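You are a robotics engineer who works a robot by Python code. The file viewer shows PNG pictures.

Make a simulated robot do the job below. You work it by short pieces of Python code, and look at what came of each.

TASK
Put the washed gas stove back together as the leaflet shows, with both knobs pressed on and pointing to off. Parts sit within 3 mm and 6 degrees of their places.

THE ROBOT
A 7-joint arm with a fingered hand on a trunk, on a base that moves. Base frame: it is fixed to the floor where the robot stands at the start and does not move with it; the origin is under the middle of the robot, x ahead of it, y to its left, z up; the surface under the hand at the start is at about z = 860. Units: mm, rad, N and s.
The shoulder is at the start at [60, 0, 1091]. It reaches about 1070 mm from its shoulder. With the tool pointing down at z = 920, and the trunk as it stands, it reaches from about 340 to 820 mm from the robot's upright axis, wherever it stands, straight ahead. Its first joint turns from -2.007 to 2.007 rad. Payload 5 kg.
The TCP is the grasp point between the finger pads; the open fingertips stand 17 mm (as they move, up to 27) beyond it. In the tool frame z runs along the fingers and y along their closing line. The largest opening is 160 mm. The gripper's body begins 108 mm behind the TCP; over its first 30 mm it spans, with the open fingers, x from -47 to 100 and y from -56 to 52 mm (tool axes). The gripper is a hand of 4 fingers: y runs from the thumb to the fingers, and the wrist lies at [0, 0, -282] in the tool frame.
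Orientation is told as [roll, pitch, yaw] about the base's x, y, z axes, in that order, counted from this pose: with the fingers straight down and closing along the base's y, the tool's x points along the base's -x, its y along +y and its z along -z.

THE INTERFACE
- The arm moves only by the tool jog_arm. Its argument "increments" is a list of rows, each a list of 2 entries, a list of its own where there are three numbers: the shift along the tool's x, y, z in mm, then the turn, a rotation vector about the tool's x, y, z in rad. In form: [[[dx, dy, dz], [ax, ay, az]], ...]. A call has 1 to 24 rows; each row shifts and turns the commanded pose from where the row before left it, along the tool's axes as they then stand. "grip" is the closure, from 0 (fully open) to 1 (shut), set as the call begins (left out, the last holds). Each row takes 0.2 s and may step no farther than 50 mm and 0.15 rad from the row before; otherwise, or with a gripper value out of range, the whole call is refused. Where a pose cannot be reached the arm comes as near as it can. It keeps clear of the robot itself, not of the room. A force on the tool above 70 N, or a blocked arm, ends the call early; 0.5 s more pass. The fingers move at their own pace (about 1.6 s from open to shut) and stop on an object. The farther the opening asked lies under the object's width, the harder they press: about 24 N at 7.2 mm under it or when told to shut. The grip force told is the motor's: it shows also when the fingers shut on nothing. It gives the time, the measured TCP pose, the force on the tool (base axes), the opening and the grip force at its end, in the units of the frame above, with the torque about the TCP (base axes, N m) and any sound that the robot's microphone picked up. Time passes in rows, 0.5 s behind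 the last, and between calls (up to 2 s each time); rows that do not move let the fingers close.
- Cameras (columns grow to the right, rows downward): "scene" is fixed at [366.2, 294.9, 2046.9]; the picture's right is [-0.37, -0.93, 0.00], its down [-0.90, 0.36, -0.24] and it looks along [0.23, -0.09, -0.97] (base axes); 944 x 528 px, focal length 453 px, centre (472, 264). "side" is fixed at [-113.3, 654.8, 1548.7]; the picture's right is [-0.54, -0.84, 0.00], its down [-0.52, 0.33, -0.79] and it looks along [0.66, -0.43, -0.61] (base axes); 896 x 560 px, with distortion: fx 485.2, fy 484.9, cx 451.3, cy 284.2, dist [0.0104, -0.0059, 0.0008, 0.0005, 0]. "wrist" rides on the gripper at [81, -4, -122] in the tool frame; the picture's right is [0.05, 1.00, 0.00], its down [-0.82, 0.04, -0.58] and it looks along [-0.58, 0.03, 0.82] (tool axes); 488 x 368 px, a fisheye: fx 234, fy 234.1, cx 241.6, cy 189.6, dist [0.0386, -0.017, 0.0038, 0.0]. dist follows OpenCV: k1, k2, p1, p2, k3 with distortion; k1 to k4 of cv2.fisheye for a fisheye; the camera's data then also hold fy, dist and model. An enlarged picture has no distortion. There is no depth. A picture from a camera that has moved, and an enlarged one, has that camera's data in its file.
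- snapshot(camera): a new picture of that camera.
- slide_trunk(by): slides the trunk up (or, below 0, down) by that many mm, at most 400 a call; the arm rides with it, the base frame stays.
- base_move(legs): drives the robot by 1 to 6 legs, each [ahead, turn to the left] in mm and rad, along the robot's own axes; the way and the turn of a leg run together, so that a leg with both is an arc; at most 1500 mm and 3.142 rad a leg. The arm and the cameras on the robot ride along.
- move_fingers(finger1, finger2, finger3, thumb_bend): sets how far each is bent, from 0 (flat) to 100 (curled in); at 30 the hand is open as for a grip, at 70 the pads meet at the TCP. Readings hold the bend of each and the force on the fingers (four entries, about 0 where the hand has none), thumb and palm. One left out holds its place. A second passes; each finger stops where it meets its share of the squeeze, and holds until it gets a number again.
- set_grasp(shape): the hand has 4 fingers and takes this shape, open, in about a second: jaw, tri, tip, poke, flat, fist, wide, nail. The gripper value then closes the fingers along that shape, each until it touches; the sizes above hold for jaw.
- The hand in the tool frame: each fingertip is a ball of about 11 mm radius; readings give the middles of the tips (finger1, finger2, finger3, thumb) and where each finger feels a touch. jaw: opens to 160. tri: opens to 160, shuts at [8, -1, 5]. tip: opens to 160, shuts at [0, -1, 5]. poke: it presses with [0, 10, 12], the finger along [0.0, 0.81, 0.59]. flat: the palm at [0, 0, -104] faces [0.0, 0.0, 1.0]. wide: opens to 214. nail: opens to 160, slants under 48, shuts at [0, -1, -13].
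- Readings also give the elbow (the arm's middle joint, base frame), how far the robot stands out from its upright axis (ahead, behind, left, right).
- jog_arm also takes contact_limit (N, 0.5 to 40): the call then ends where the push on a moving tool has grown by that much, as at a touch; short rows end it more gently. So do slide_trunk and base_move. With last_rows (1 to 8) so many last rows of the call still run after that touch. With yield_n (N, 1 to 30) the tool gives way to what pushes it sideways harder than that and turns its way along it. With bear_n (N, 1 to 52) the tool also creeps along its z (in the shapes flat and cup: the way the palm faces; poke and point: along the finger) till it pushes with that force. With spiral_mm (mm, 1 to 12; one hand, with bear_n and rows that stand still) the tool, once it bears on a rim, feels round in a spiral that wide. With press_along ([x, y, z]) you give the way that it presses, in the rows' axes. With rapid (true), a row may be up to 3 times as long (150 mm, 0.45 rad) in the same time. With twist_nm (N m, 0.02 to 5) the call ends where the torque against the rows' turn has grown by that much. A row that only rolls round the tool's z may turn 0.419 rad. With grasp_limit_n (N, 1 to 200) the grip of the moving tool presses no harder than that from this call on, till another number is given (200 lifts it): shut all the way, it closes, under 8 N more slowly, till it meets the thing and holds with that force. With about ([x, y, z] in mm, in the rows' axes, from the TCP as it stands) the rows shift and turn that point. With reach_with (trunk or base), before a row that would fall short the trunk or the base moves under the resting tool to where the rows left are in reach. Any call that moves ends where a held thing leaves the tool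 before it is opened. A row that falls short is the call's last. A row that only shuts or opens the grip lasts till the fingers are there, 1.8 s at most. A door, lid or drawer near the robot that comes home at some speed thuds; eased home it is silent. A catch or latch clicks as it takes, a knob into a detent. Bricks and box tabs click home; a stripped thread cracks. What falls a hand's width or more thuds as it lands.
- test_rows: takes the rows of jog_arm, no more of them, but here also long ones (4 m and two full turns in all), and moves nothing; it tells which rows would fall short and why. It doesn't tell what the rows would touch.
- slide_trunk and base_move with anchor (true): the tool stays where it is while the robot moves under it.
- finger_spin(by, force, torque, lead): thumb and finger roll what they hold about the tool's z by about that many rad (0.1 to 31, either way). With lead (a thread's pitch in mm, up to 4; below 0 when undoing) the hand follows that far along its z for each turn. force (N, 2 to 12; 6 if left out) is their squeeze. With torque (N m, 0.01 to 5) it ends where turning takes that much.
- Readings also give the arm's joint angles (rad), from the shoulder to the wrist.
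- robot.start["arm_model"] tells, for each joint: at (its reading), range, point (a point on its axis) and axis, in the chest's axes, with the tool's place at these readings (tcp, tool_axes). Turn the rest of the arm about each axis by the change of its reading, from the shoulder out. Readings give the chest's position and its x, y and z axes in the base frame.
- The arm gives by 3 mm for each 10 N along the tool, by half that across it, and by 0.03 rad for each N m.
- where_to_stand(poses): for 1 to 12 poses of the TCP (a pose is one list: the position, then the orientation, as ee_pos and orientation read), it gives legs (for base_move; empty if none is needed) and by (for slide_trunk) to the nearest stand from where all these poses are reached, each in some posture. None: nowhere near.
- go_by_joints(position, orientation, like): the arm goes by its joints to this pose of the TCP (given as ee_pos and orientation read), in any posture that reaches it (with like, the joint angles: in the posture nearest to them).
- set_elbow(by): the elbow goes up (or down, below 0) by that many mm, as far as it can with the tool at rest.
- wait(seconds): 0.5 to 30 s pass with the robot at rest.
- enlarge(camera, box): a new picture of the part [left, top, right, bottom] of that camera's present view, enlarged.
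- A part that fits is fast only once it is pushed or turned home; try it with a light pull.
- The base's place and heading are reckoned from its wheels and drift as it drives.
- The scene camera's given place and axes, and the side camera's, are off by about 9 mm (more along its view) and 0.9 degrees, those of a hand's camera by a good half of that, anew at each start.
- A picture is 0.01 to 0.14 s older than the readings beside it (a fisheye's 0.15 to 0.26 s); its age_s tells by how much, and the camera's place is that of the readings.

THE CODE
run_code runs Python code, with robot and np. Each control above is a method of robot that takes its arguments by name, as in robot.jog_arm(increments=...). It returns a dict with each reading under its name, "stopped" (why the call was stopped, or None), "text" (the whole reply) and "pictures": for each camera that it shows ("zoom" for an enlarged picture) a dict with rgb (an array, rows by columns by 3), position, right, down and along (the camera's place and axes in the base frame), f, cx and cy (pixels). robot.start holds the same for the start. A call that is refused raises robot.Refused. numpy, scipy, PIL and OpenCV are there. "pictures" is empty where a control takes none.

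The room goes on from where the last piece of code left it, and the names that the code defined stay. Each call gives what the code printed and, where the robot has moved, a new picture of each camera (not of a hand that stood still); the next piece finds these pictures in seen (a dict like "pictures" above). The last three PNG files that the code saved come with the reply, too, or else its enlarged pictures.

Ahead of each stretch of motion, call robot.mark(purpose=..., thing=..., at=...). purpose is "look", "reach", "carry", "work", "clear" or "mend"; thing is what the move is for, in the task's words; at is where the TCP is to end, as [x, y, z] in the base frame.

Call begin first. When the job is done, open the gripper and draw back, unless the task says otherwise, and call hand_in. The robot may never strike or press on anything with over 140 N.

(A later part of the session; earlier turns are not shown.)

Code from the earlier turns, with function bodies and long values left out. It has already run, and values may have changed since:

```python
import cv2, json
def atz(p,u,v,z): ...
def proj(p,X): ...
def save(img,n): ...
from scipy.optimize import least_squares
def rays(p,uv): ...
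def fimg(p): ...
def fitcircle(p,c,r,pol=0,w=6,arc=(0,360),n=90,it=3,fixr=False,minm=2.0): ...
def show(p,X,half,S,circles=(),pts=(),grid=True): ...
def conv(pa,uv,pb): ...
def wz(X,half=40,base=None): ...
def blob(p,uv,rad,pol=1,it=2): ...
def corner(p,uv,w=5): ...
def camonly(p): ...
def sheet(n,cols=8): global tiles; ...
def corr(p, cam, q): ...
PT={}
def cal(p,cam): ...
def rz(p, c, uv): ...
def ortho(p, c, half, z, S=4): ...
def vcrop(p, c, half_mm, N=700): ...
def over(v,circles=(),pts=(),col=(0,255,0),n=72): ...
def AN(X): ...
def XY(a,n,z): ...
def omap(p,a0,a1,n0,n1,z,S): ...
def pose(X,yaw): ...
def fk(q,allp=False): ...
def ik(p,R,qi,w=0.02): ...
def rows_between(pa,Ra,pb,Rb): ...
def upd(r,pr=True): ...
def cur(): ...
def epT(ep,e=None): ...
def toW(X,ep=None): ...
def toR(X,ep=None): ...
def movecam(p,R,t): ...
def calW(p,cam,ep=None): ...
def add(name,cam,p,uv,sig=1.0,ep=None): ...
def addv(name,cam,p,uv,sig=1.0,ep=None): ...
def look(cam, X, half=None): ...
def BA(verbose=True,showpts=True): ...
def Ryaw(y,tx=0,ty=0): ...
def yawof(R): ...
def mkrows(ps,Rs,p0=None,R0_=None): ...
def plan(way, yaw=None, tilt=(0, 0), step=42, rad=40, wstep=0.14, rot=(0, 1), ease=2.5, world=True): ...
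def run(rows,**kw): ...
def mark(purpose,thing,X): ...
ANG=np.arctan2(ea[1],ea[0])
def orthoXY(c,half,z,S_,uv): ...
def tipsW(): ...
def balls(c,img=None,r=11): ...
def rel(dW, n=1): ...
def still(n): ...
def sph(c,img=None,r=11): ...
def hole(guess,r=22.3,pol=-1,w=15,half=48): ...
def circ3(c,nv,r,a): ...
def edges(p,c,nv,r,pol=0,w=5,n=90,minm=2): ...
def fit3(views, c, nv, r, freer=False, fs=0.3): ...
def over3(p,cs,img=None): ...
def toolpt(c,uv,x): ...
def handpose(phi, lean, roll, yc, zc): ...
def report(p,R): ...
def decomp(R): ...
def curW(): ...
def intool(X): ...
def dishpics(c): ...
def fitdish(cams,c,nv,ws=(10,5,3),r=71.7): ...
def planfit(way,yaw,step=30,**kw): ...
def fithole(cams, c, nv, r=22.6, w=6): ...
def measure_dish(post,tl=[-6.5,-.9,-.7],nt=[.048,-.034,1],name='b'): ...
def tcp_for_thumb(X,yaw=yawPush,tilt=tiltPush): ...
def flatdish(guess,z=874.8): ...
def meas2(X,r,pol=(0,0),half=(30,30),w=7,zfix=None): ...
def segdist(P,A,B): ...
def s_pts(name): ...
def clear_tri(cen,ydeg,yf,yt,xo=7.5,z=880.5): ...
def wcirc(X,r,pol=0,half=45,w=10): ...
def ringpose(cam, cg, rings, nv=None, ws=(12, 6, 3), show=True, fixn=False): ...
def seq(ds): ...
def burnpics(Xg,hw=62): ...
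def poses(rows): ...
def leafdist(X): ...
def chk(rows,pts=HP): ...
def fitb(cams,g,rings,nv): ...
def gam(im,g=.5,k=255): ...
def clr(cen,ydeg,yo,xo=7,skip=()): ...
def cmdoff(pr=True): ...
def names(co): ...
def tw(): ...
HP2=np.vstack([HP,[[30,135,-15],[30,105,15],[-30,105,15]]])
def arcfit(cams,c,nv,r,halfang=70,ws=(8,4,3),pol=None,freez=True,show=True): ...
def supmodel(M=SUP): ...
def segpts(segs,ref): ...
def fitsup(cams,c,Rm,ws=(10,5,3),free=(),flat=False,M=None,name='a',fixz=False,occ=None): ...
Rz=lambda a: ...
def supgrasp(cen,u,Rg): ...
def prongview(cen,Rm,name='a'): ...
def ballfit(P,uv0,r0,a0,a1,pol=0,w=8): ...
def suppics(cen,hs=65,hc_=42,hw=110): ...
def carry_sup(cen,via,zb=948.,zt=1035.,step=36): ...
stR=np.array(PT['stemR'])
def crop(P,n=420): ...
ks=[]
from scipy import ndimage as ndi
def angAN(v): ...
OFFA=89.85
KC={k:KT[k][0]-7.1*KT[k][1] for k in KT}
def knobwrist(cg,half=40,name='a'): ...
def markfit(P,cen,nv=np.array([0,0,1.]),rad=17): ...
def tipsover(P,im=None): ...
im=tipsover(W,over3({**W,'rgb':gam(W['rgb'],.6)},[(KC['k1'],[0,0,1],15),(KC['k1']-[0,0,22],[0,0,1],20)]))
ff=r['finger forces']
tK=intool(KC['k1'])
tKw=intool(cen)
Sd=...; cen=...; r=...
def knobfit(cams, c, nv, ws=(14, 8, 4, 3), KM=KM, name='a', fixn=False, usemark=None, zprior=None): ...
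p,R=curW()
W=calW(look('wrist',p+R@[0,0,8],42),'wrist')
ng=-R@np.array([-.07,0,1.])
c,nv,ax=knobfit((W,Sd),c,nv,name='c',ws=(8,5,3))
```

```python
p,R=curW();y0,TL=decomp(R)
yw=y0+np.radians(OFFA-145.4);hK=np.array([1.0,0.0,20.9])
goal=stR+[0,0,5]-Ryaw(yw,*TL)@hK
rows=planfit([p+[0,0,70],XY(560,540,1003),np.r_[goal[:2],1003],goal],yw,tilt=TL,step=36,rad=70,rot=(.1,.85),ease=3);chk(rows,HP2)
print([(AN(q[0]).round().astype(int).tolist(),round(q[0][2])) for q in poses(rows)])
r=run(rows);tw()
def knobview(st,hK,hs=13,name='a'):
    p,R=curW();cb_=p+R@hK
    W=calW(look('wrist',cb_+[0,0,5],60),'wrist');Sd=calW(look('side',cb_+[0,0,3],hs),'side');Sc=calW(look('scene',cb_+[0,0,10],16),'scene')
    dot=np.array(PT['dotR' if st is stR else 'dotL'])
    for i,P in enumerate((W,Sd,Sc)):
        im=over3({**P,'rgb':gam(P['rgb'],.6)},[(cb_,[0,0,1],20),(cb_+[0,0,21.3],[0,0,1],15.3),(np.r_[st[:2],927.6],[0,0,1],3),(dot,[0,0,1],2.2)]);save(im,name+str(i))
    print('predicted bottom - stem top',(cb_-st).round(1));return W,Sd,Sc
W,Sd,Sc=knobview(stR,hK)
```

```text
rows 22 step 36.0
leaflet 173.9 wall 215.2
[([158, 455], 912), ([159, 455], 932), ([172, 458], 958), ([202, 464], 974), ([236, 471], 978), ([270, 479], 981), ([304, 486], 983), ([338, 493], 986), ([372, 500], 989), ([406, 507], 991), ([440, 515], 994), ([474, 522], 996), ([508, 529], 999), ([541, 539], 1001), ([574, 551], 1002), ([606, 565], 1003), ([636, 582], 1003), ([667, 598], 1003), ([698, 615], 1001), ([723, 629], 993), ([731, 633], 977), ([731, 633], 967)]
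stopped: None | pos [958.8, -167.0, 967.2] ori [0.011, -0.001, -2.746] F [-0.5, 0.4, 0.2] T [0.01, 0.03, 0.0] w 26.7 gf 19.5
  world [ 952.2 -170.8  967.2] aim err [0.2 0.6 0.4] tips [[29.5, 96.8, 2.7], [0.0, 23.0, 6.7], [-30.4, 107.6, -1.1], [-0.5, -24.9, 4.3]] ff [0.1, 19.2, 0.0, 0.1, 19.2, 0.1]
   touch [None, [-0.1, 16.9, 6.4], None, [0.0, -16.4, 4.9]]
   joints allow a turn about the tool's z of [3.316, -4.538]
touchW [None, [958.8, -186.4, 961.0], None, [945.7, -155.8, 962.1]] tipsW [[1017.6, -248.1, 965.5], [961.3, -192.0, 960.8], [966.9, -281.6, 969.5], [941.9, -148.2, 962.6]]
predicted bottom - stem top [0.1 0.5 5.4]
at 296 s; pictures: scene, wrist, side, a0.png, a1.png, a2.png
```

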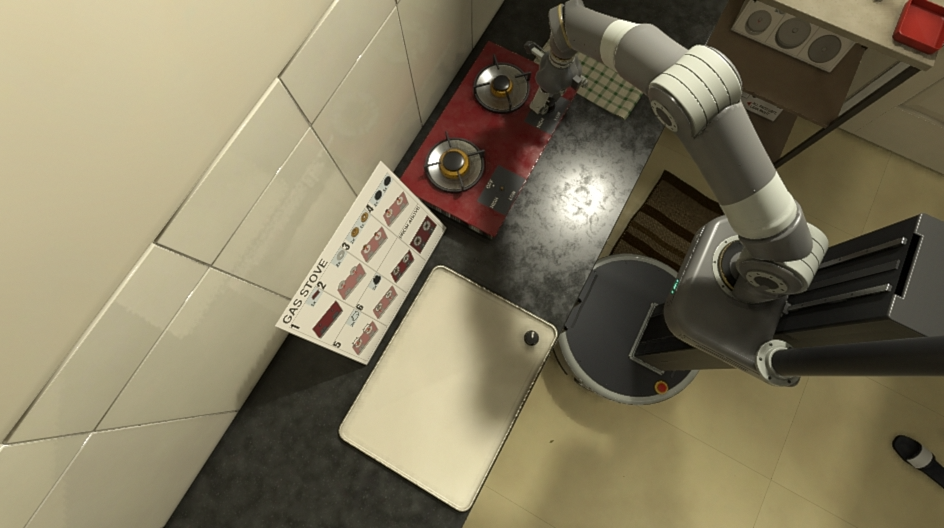

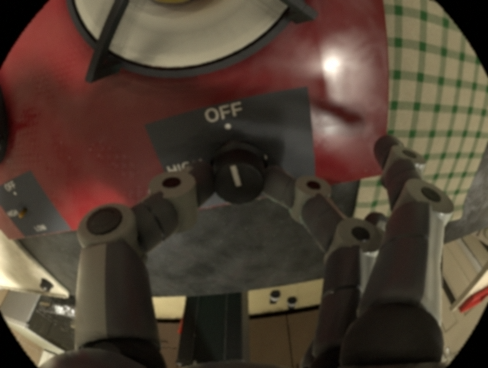

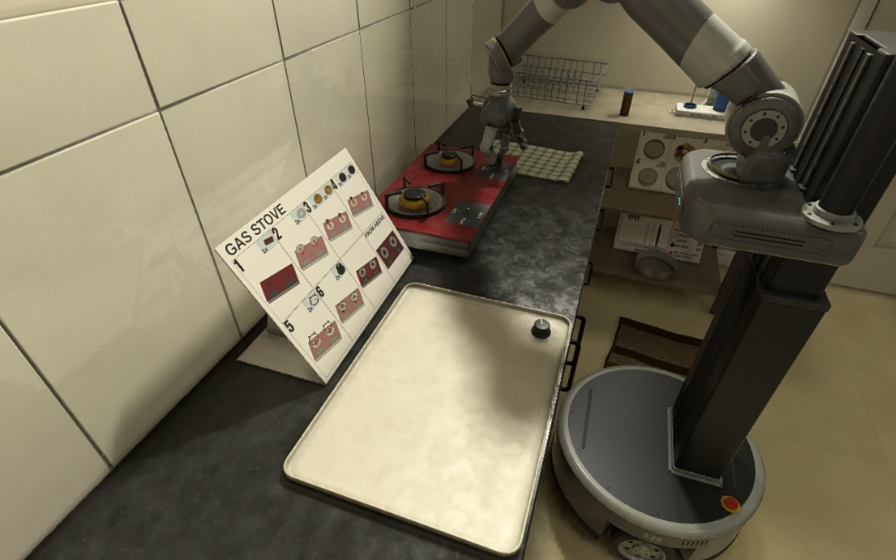

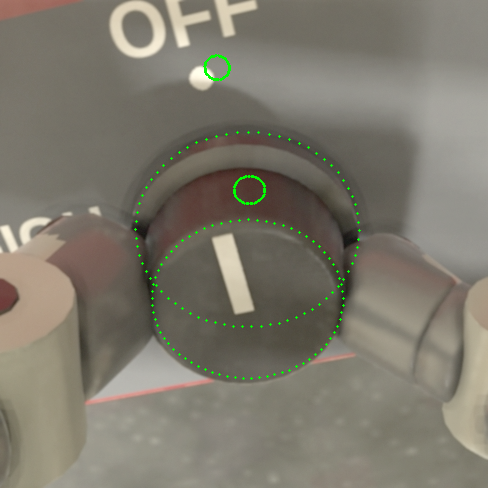

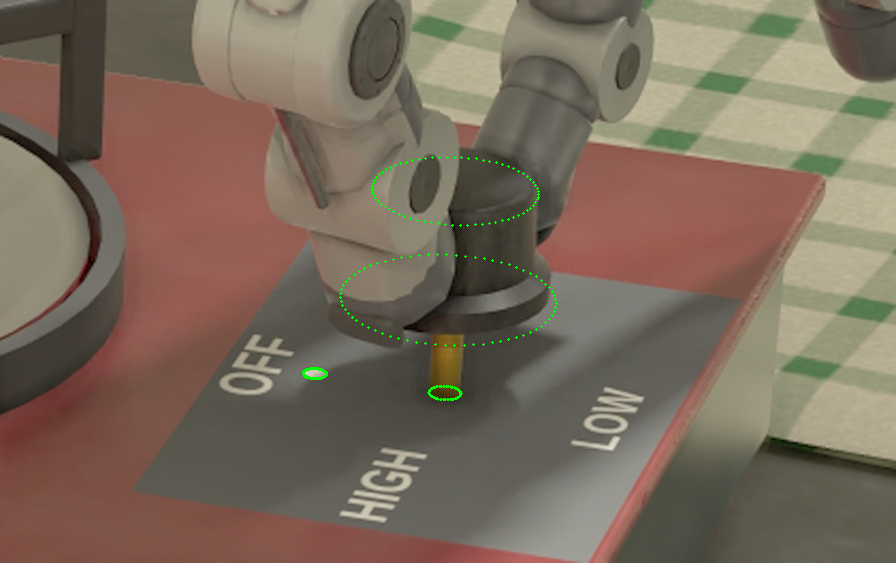

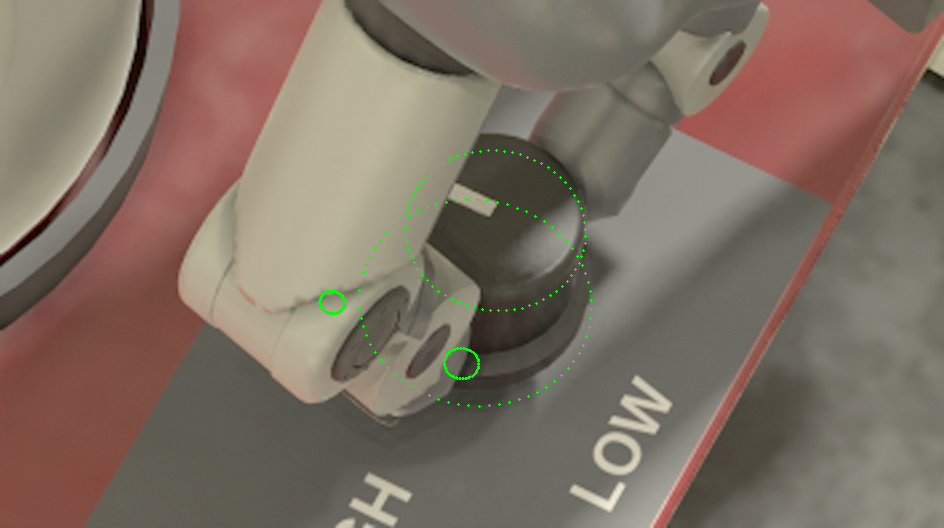

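```python
p,R=curW();g=p+R@hK+[2.6,-1.6,0.6]
def knobfit2(cams,c,ws=(6,4,3),name='a',zprior=None,arcs=None):
    # level knob; rings: skirt bottom, skirt top (near arcs), top (far arc)
    c=np.array(c,float);nv=np.array([0,0,1.])
    for w_ in ws:
        V=[]
        for i,P in enumerate(cams):
            for r_,z_,side in ((20,0,1),(20,3.9,1),(15.3,21.3,-1)):
                cc=c+nv*z_;e=edges(P,cc,nv,r_,0,w=w_,n=180,minm=1.0)
                o,d=rays(P,e);X=o+d*(((cc-o)@nv)/(d@nv))[:,None];u_=P['position']-cc;u_[2]=0;u_/=np.linalg.norm(u_);rt=np.cross(nv,u_)
                an=np.degrees(np.arctan2((X-cc)@rt,side*(X-cc)@u_));lo,hi=(-60,60) if arcs is None else arcs[i]
                V.append((P,e[(an>lo)&(an<hi)],r_,z_))
        def f(q):
            out=[]
            for P,e,r_,z_ in V:
                if len(e)==0: continue
                cc=q+nv*z_;o,d=rays(P,e);X=o+d*(((cc-o)@nv)/(d@nv))[:,None]
                rad=X-cc;L=np.linalg.norm(rad,axis=1);tg=np.cross(nv,rad/L[:,None]);m=np.cross(tg,d);m/=np.linalg.norm(m,axis=1)[:,None]
                out.append((L-r_)*np.abs((m*rad/L[:,None]).sum(1)))
            if zprior is not None: out.append(np.tile([(q[2]-zprior)],30))
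            return np.concatenate(out)
        s=least_squares(f,c,loss='cauchy',f_scale=.2);c=s.x
    ims=[]
    for P in cams:
        im=over3({**P,'rgb':gam(P['rgb'],.55)},[(c,nv,20),(c+nv*3.9,nv,20),(c+nv*21.3,nv,15.3)])
        for P2,e,_,_ in V:
            if P2 is P:
                for q in e: im[int(q[1]),int(q[0])]=(255,0,0)
        ims.append(im[im.shape[0]//2-244:im.shape[0]//2+244,max(0,im.shape[1]//2-244):im.shape[1]//2+244])
    save(np.hstack(ims),name);print('knob',c.round(1),'tool',intool(c).round(1),'e',np.median(np.abs(s.fun)).round(2));return c
c=knobfit2((Sd,Sc),g,arcs=[(-5,88),(-5,88)]);print('fixed',(c-stR).round(2))
def wristrel(W,hK,dotW,st,dz=0):
    # knob's top centre and the printed dot, both in the hand camera: offset of the knob from the stem
    p,R=curW();top=p+R@hK+[0,0,22.1]
    m=markfit(W,top,rad=16.5);cen=m[0]-7.1*m[1]
    img=W['rgb'].astype(float).min(2);q=proj(W,dotW-[0,0,dz]);sc=W['f']/np.linalg.norm(dotW-W['position'])
    yy,xx=np.mgrid[:img.shape[0],:img.shape[1]];near=np.hypot(xx-q[0],yy-q[1])<7.5*sc
    b=(img>(np.percentile(img[near],98)+np.median(img[near]))/2)&near;lab,n=ndi.label(b)
    cands=[(abs((lab==i).sum()/sc**2-13),i) for i in range(1,n+1)];k=min(cands)[1];v,u_=np.nonzero(lab==k)
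    D=atz(W,u_.mean(),v.mean(),dotW[2]-dz)
    off=(cen-D)[:2]-(st-dotW)[:2]
    print('wrist: knob-stem',off.round(2),'mark',angAN(m[1]).round(1),np.round(m[2:],1),'dot err',(D-dotW).round(1),'area',round(len(v)/sc**2,1),'tool',intool(cen).round(1));return off,angAN(m[1])
for dz in (0,1): wristrel(W,hK,np.array(PT['dotR']),stR,dz)
```

```text
knob [ 955.9 -171.2  947.3] tool [ 3.2  1.5 19.9] e 0.08
fixed [ 2.81 -0.01  6.43]
wrist: knob-stem [ 1.81 -1.22] mark 90.3 [14.5  3.3] dot err [-2.5  2.   0. ] area 11.7 tool [ 0.3 -0.4 -1.2]
wrist: knob-stem [ 2.17 -1.1 ] mark 90.3 [14.5  3.3] dot err [-2.9  1.9 -1. ] area 11.7 tool [ 0.3 -0.4 -1.2]
at 296 s; pictures: a.png
```

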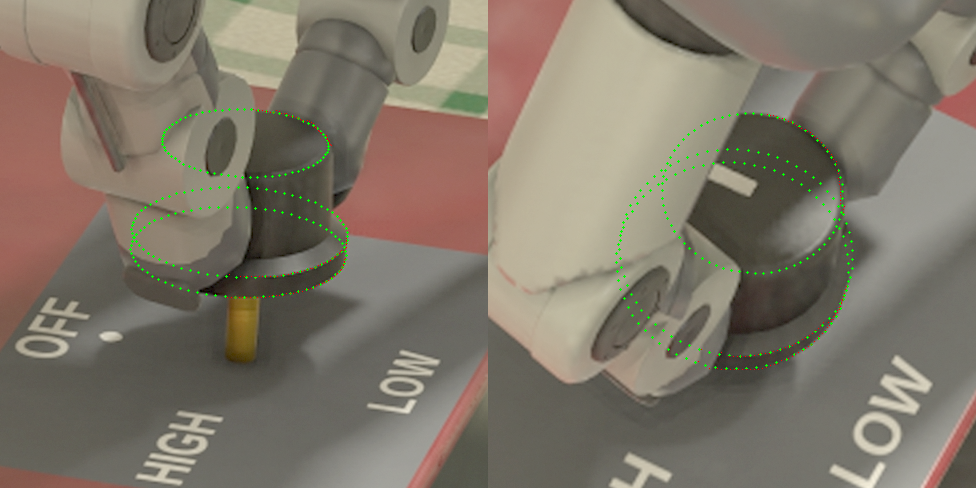

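```python
r=run(seq([[-1.6,.35,-2.2],[-.8,.15,-2.2]]));tw()
p,R=curW();hK2=np.array([3.0,1.3,19.9])
W,Sd,Sc=knobview(stR,hK2,name='b')
c=knobfit2((Sd,Sc),p+R@hK2,arcs=[(-5,88),(-5,88)]);print('fixed',(c-stR).round(2))
wristrel(W,hK,np.array(PT['dotR']),stR,.7)
```

```text
stopped: None | pos [956.0, -167.8, 963.4] ori [0.011, -0.001, -2.746] F [-0.2, 0.7, -0.2] T [0.03, -0.04, 0.01] w 26.7 gf 20.2
  world [ 949.4 -171.7  963.4] aim err [-0.4 -1.3  0.6] tips [[29.5, 96.8, 2.7], [0.0, 23.0, 6.7], [-30.4, 107.6, -1.1], [-0.5, -24.9, 4.3]] ff [0.0, 19.2, 0.0, 0.0, 19.3, 0.0]
   touch [None, [-0.1, 15.5, 6.8], None, [0.2, -16.0, 5.2]]
   joints allow a turn about the tool's z of [3.316, -4.538]
touchW [None, [955.5, -186.0, 956.8], None, [943.3, -156.9, 958.0]] tipsW [[1014.8, -248.9, 961.7], [958.6, -192.8, 957.0], [964.1, -282.5, 965.7], [939.1, -149.0, 958.8]]
predicted bottom - stem top [-0.3 -0.7  2.6]
knob [ 952.9 -171.6  943.1] tool [ 3.3  1.1 20.3] e 0.08
fixed [-0.14 -0.42  2.21]
wrist: knob-stem [-0.02 -0.18] mark 90.3 [14.4  3.2] dot err [-2.8 -0.4 -0.7] area 15.1 tool [ 0.7  0.5 -1.2]
at 297 s; pictures: scene, wrist, side, b1.png, b2.png, a.png
```

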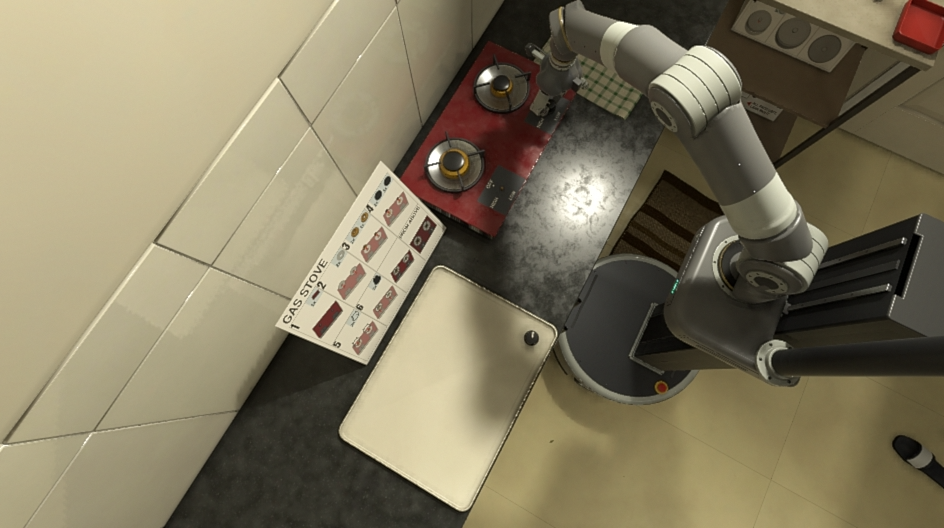

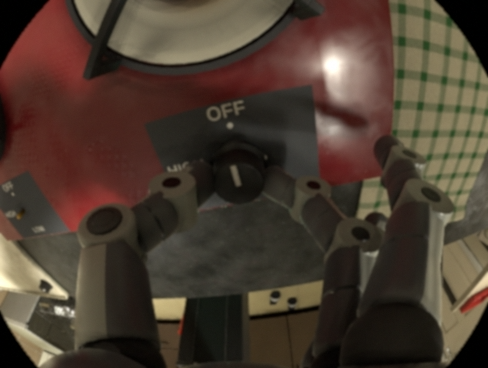

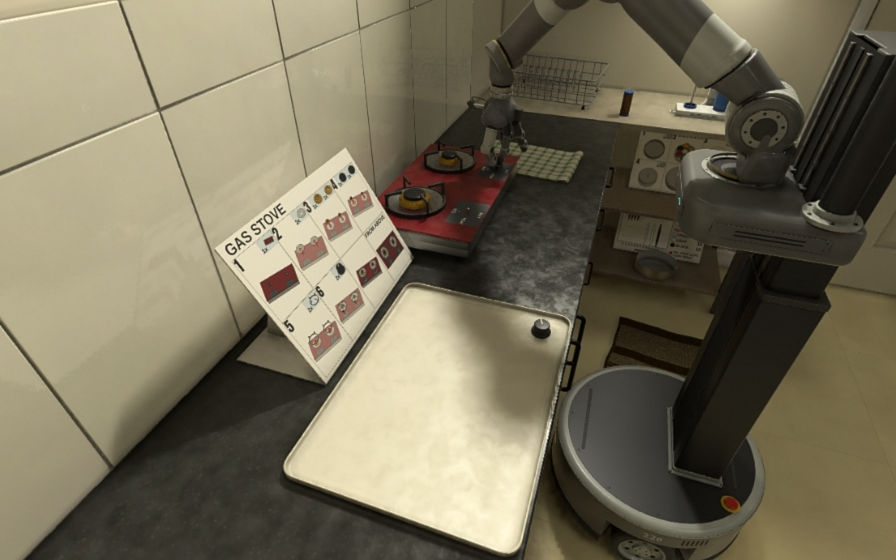

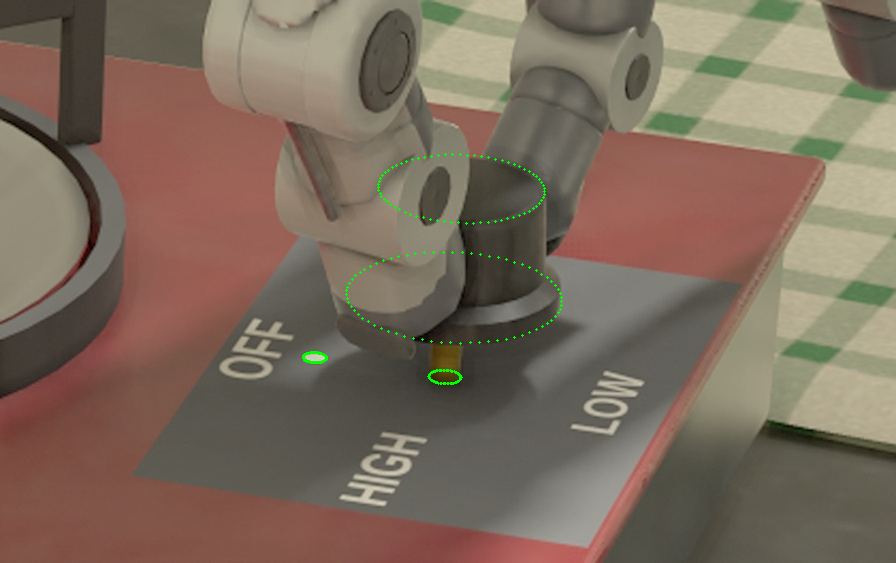

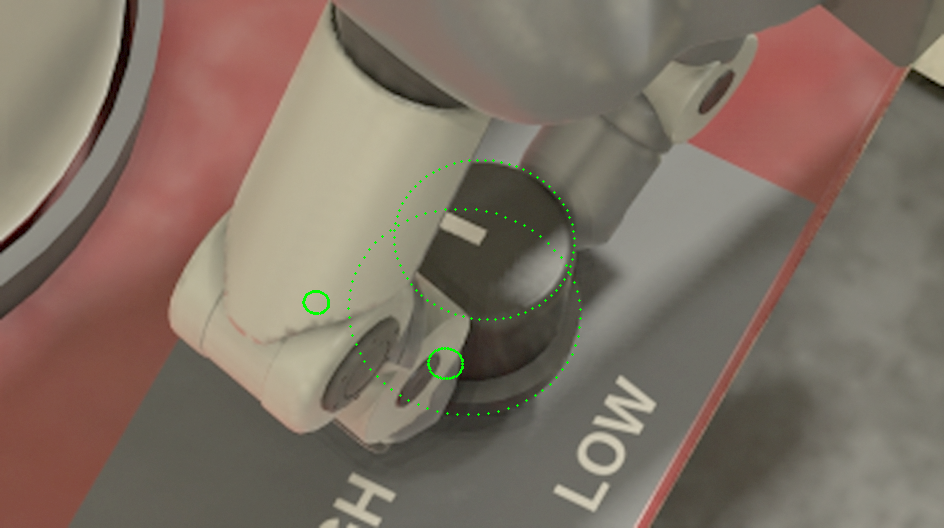

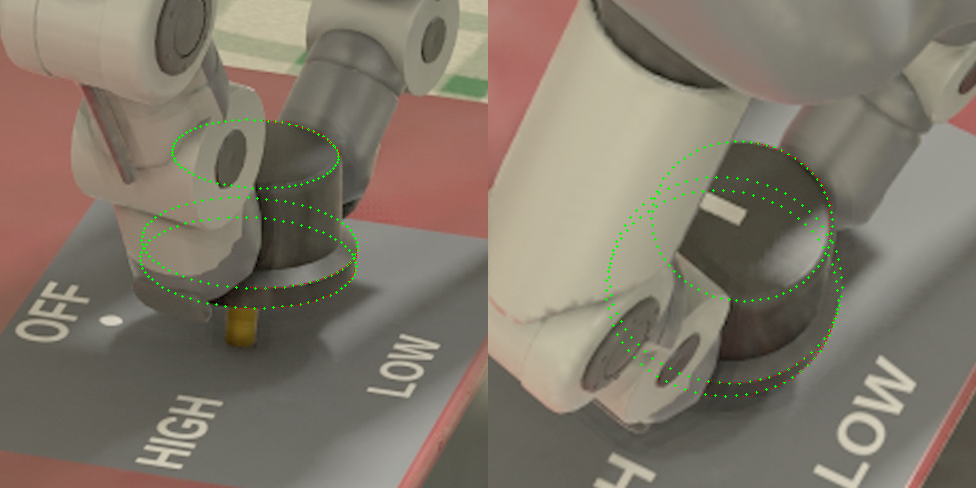

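```python
mark('work','knob',np.r_[stR[:2],949])
r=run(seq([[0,0,-2]]*7+[[0,0,-1.5]]*2),contact_limit=10);tw()
print(r['text'][-300:])
p,R=curW();W,Sd,Sc=knobview(stR,hK2,name='b')
c=knobfit2((Sd,Sc),p+R@[3.3,1.1,20.3],arcs=[(-5,88),(-5,88)]);print('fixed',(c-stR).round(2))
wristrel(W,hK,np.array(PT['dotR']),stR,.7)
```

```text
stopped: None | pos [956.0, -168.2, 948.9] ori [0.011, 0.001, -2.748] F [-1.2, -0.6, 4.4] T [-0.02, 0.01, -0.01] w 26.8 gf 20.2
  world [ 949.4 -172.1  948.9] aim err [ 0.  -0.4  2.5] tips [[29.5, 96.8, 2.7], [0.0, 23.0, 6.7], [-30.4, 107.6, -1.1], [-0.5, -24.9, 4.3]] ff [0.0, 19.5, 0.0, 0.0, 20.7, 0.0]
   touch [None, [0.2, 16.6, 5.9], None, [-0.1, -16.0, 4.7]]
   joints allow a turn about the tool's z of [3.142, -4.538]
   heard snap
touchW [None, [956.2, -187.3, 943.2], None, [943.1, -157.4, 944.0]] tipsW [[1014.7, -249.4, 947.3], [958.5, -193.3, 942.5], [963.9, -282.9, 951.2], [939.2, -149.4, 944.3]]
 the tool's z of: [3.142, -4.538]
trunk travel left (down, up): [-842.0, 148.0]
robot x, y, heading: [305.4, -349.3, 0.673]
stands out: [727.0, 302.0, 345.0, 380.0]
chest position: [307.0, -350.3, 1232.6]
chest axes: [[0.78, 0.6257, 0.0004], [-0.6257, 0.78, -0.0003], [-0.0005, 0.0, 1.0]]
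heard: snap
predicted bottom - stem top [ -0.3  -1.1 -11.9]
knob [ 953.2 -171.   928.7] tool [ 3.8  0.3 20.2] e 0.08
fixed [  0.11   0.14 -12.16]
wrist: knob-stem [0.18 0.04] mark 90.2 [14.4  3.2] dot err [-3.1  0.4 -0.7] area 14.5 tool [ 1.2 -1.  -1.2]
at 299 s; pictures: scene, wrist, side, b1.png, b2.png, a.png
```

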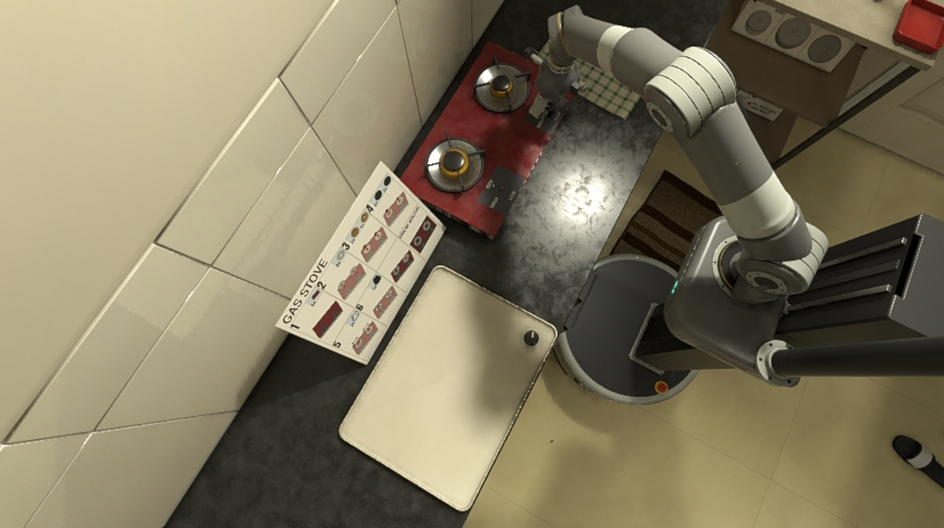

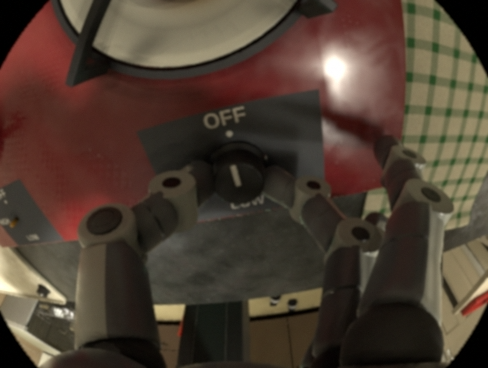

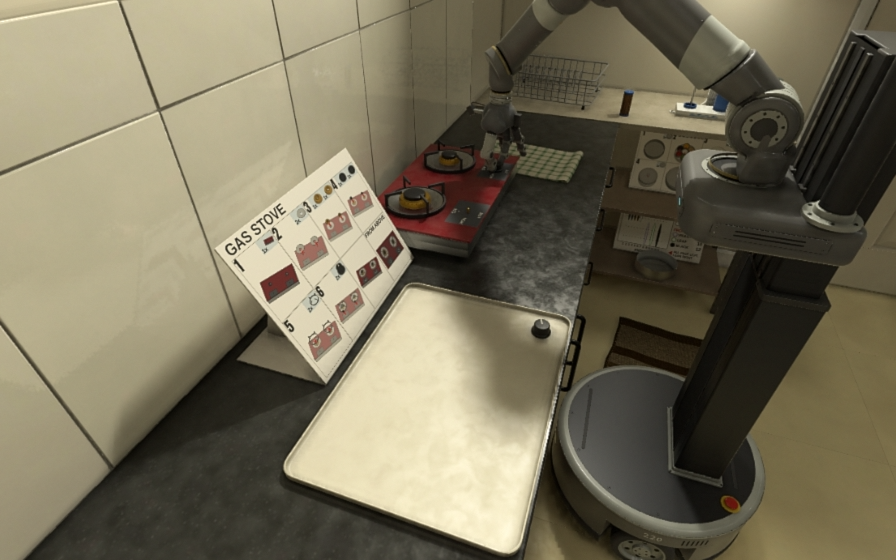

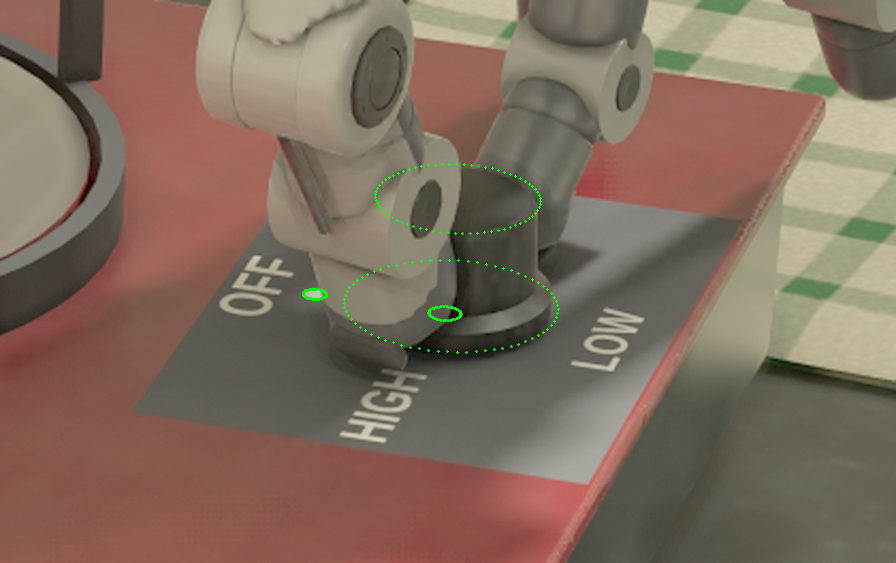

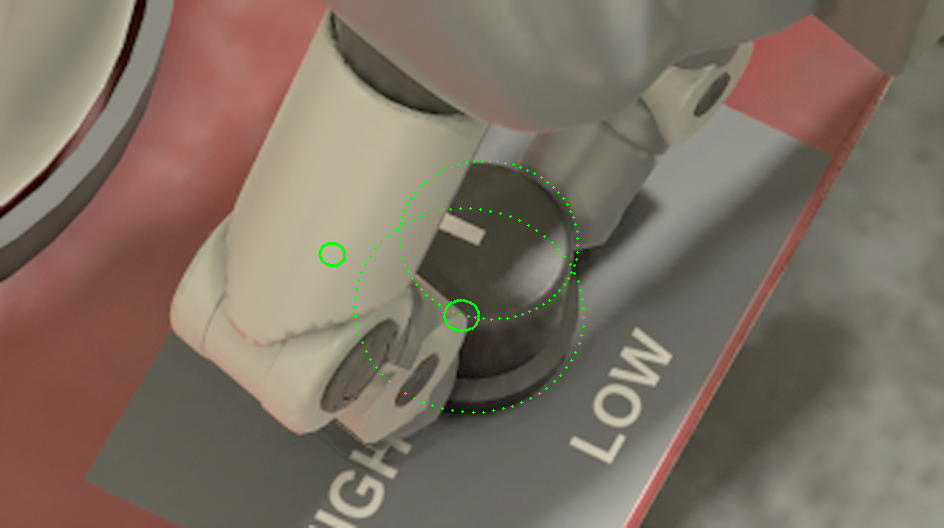

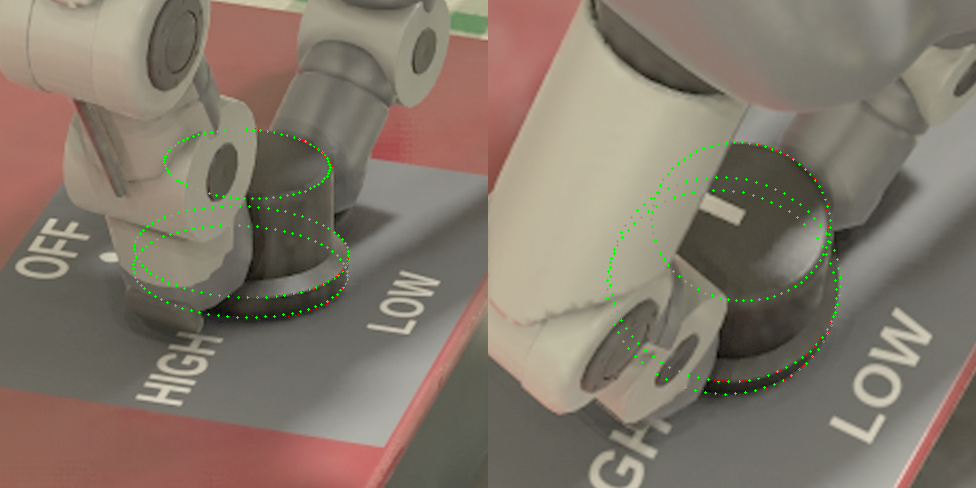

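```python
r=run(seq([[0,0,1.3],[0,0,1.3],[0,0,1.2],[0,0,0],[0,0,0],[0,0,0]]));tw()
p,R=curW();Sd=calW(look('side',c+[0,0,3],13),'side');Sc=calW(look('scene',c+[0,0,10],16),'scene')
c=knobfit2((Sd,Sc),c,arcs=[(-5,88),(-5,88)]);print('fixed',(c-stR).round(2))
```

```text
stopped: None | pos [957.4, -166.8, 949.8] ori [0.011, -0.001, -2.748] F [0.6, -0.2, -1.7] T [0.01, 0.02, 0.02] w 26.2 gf 20.3
  world [ 950.8 -170.6  949.8] aim err [ 1.4  1.4 -2.9] tips [[29.5, 96.8, 2.7], [0.0, 23.0, 6.7], [-30.4, 107.6, -1.1], [-0.5, -24.9, 4.3]] ff [0.0, 18.8, 0.1, 0.0, 18.8, 0.0]
   mean force [-0.11, -0.15, -1.48]
   touch [None, [0.2, 16.2, 7.2], None, [-0.9, -15.7, 4.8]]
   joints allow a turn about the tool's z of [3.142, -4.538]
touchW [None, [957.4, -185.5, 942.8], None, [943.8, -156.6, 944.8]] tipsW [[1016.1, -248.0, 948.1], [959.9, -191.8, 943.4], [965.3, -281.5, 952.1], [940.6, -148.0, 945.2]]
knob [ 952.8 -170.9  929.1] tool [ 1.8  0.8 20.7] e 0.1
fixed [ -0.24   0.23 -11.76]
at 301 s; pictures: scene, wrist, side, a.png
```

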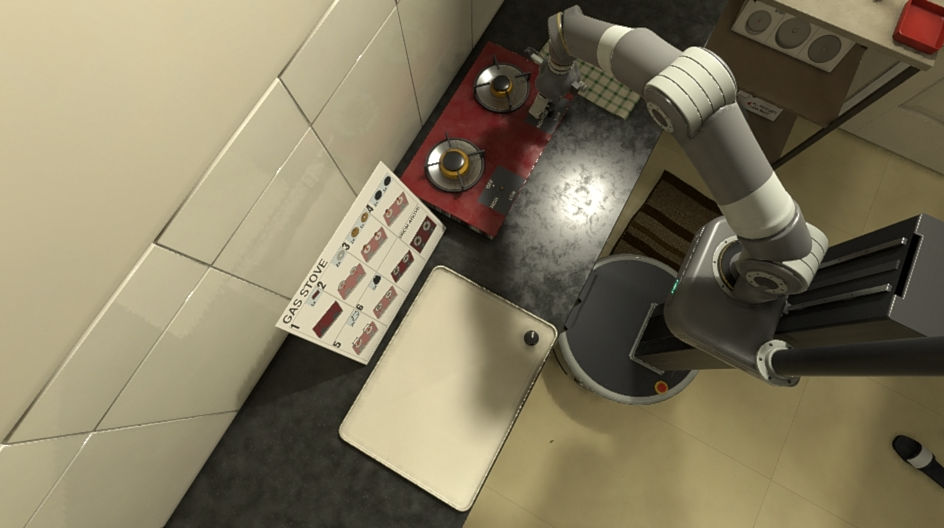

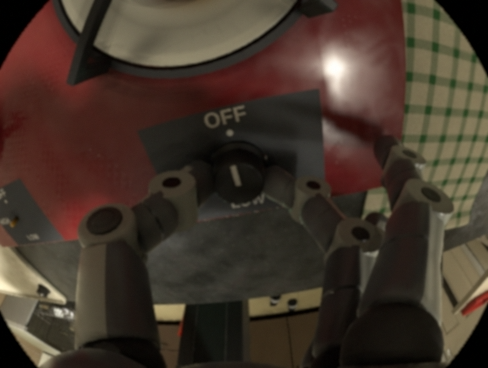

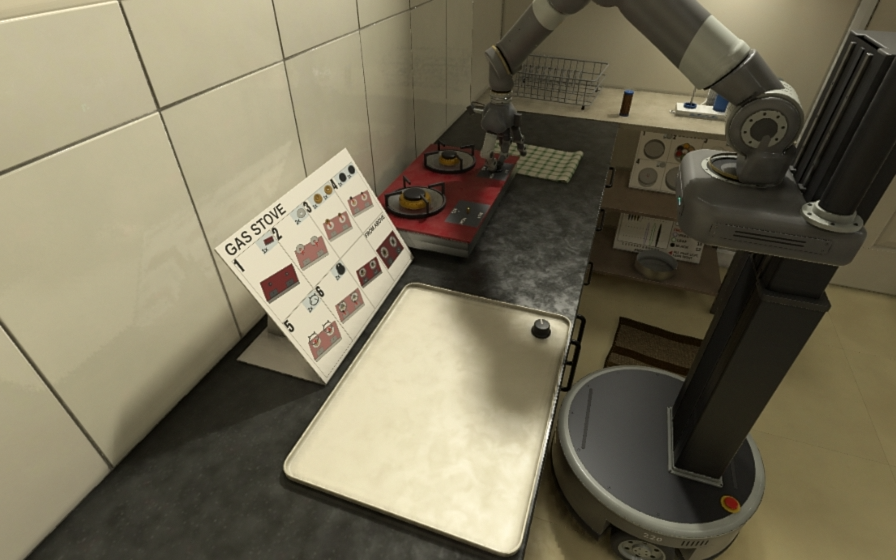

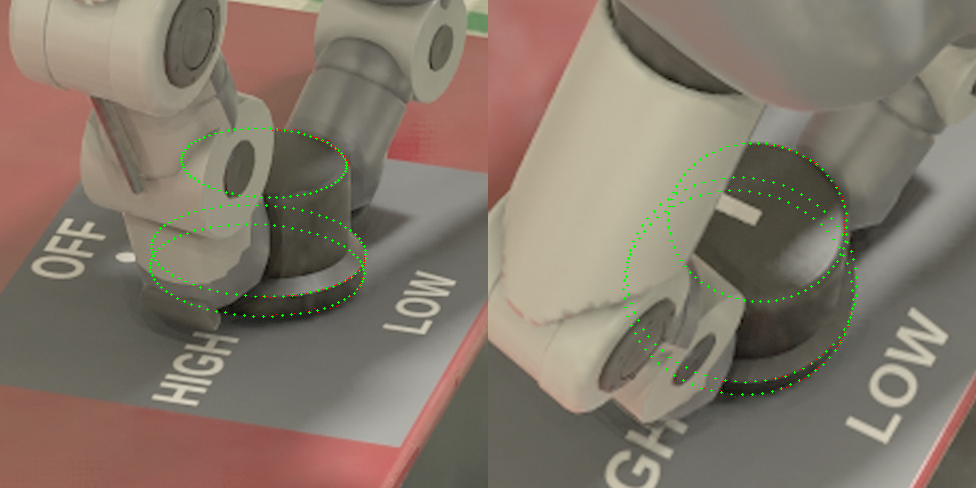

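```python
p,R=curW();KR=c.copy()
mark('clear','knob',p+[0,0,36])
r=run(seq([[0,0,0],[0,0,1],[0,0,5],[0,0,11],[0,0,11],[0,0,8]]),grip=0.68)
p,R=curW()
ph=-15+19.6-OFFA
yw=np.radians(ph)+ANG-np.pi/2;TL=(-0.01,0);Rg=Ryaw(yw,*TL)
gK=KC['k2']-Rg@[0,-.6,-1.2];hov=gK+[0,0,24]
mark('reach','knob',gK)
rows=planfit([XY(560,530,1000),np.r_[hov[:2],970],hov],yw,tilt=TL,step=36,rad=70,rot=(.05,.85),ease=2.5);chk(rows,HP2)
print([(AN(q[0]).round().astype(int).tolist(),round(q[0][2])) for q in poses(rows)])
r=run(rows);tw()
cen,ax,W=knobwrist(KC['k2']);print(intool(KC['k2']))
p,R=curW();Sd=calW(look('side',p-[0,0,10],30),'side');save(tipsover(Sd,over3({**Sd,'rgb':gam(Sd['rgb'],.6)},[(KC['k2'],[0,0,1],15),(KC['k2']-[0,0,22],[0,0,1],20)])),'b')
Sc=calW(look('scene',KR+[0,0,10],20),'scene');m=markfit(Sc,KR+[0,0,22],rad=16);print('right knob mark',angAN(m[1]),m[2:],(m[0]-7.1*m[1]-stR).round(1));save(gam(Sc['rgb'],.6),'c')
```

```text
stopped: None | pos [956.5, -167.7, 986.1] ori [0.011, 0.001, -2.746] F [-0.8, -0.3, -0.1] T [-0.01, 0.0, 0.02] w 50.8 gf 0.0
  world [ 949.9 -171.5  986.1] aim err [-0.9 -0.9  0.3] tips [[30.5, 116.0, -6.8], [0.4, 36.4, 6.9], [-30.6, 125.1, -14.8], [0.1, -38.3, 3.3]] ff [0.1, 0.1, 0.1, 0.0, 0.0, 0.0]
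   joints allow a turn about the tool's z of [3.491, -4.538]
rows 21 step 36.0
leaflet 230.9 wall 222.8
[([720, 626], 987), ([700, 614], 989), ([670, 596], 991), ([639, 577], 994), ([609, 560], 996), ([578, 543], 997), ([547, 527], 997), ([514, 514], 996), ([481, 501], 994), ([448, 489], 992), ([415, 477], 989), ([382, 465], 987), ([349, 453], 984), ([316, 441], 982), ([283, 429], 979), ([250, 417], 977), ([217, 405], 974), ([185, 393], 966), ([161, 384], 943), ([158, 383], 920), ([158, 383], 909)]
stopped: None | pos [409.8, 129.9, 908.4] ori [0.009, -0.001, 2.314] F [-0.2, 0.1, 0.5] T [0.04, 0.02, 0.0] w 51.1 gf 0.0
  world [399.8 119.7 908.4] aim err [ 2.4  2.  -0.1] tips [[28.9, 126.0, -15.4], [0.4, 36.4, 6.9], [-30.6, 125.1, -14.8], [0.1, -38.3, 3.3]] ff [0.1, 0.0, 0.0, 0.1, 0.0, 0.1]
   joints allow a turn about the tool's z of [0.698, -6.283]
touchW [] tipsW [[328.0, 12.4, 924.9], [373.5, 94.5, 901.8], [287.8, 56.4, 924.4], [427.8, 145.9, 904.8]]
wrist: top centre [398.8 117.6 885.7] tool [ 0.8  2.  22.7] mark 19.6 [14.3  3.2]
[-0.09589371  2.27851035 22.71534279]
right knob mark 90.09292908112037 (np.float64(14.022663421064065), np.float64(3.114161300518452)) [ 0.1  0.2 10.2]
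at 308 s; pictures: scene, wrist, side, a.png, b.png, c.png
```

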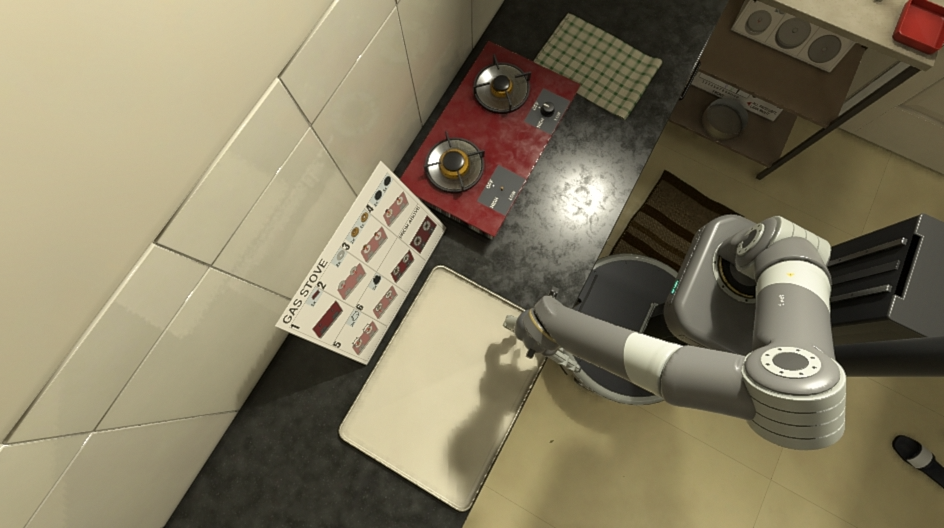

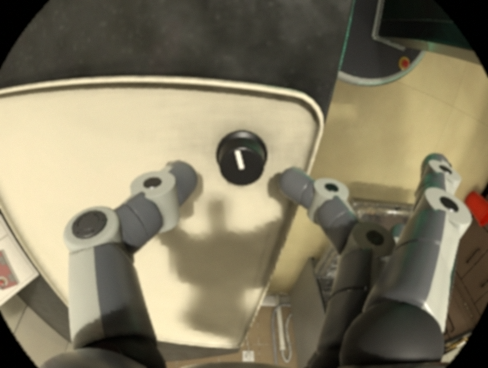

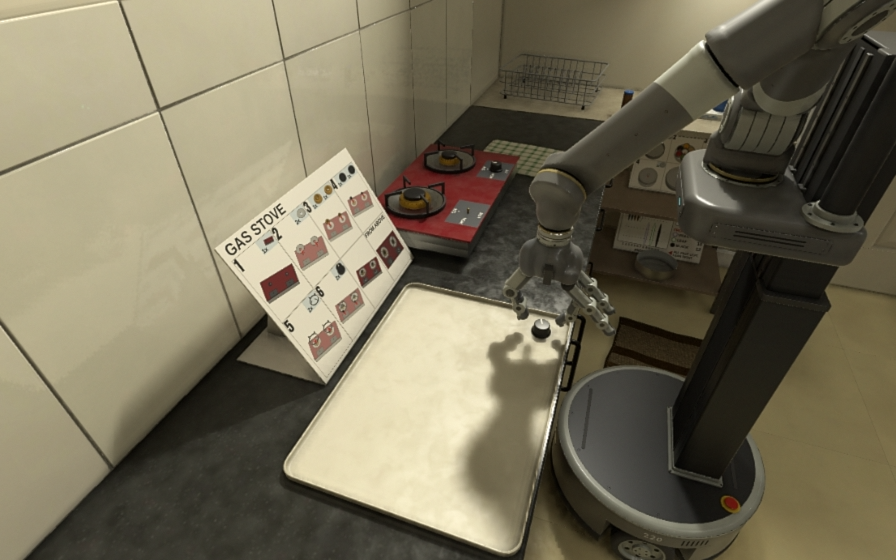

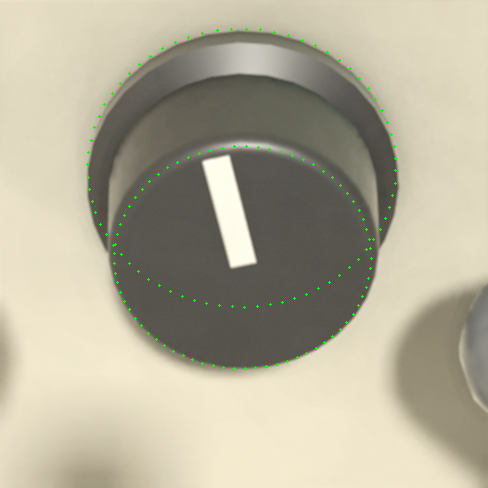

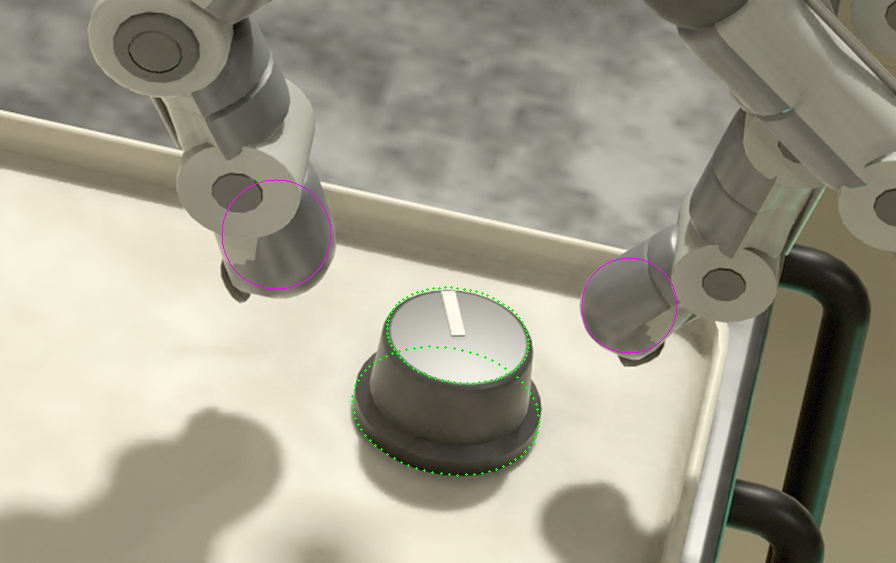

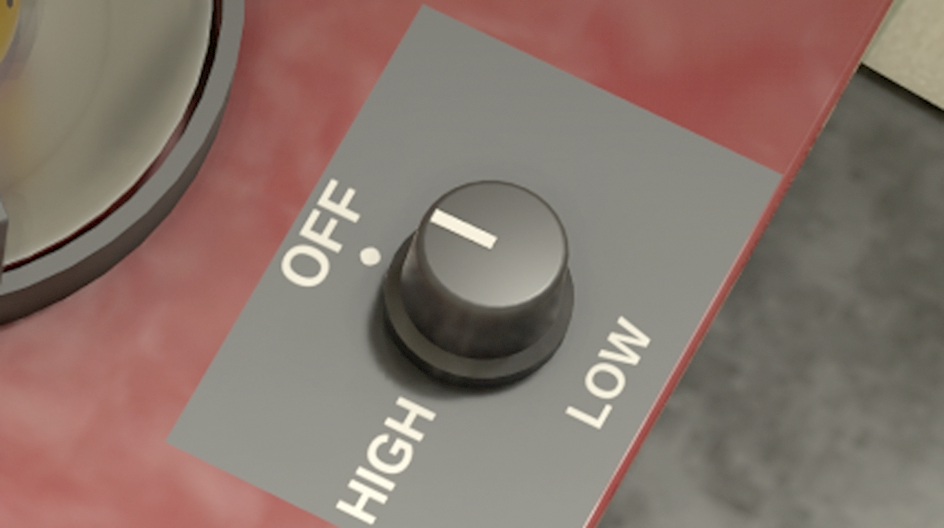

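```python
import inspect
o=cmdoff();print(o)
p,R=curW()
cen,ax,W=knobwrist(KC['k2'])
print(intool(KC['k2']))
```

```text
[[ 1.3  0.6  0.1]
 [-0.2  1.1  0.2]
 [-0.1  0.1  0.6]
 [-1.   0.3 -0.8]]
[-0.01398358  0.50635797  0.03921285]
wrist: top centre [398.8 117.6 885.7] tool [ 0.8  2.  22.7] mark 19.6 [14.3  3.2]
[-0.09589371  2.27851035 22.71534279]
at 308 s; pictures: scene, wrist, side, a.png
```

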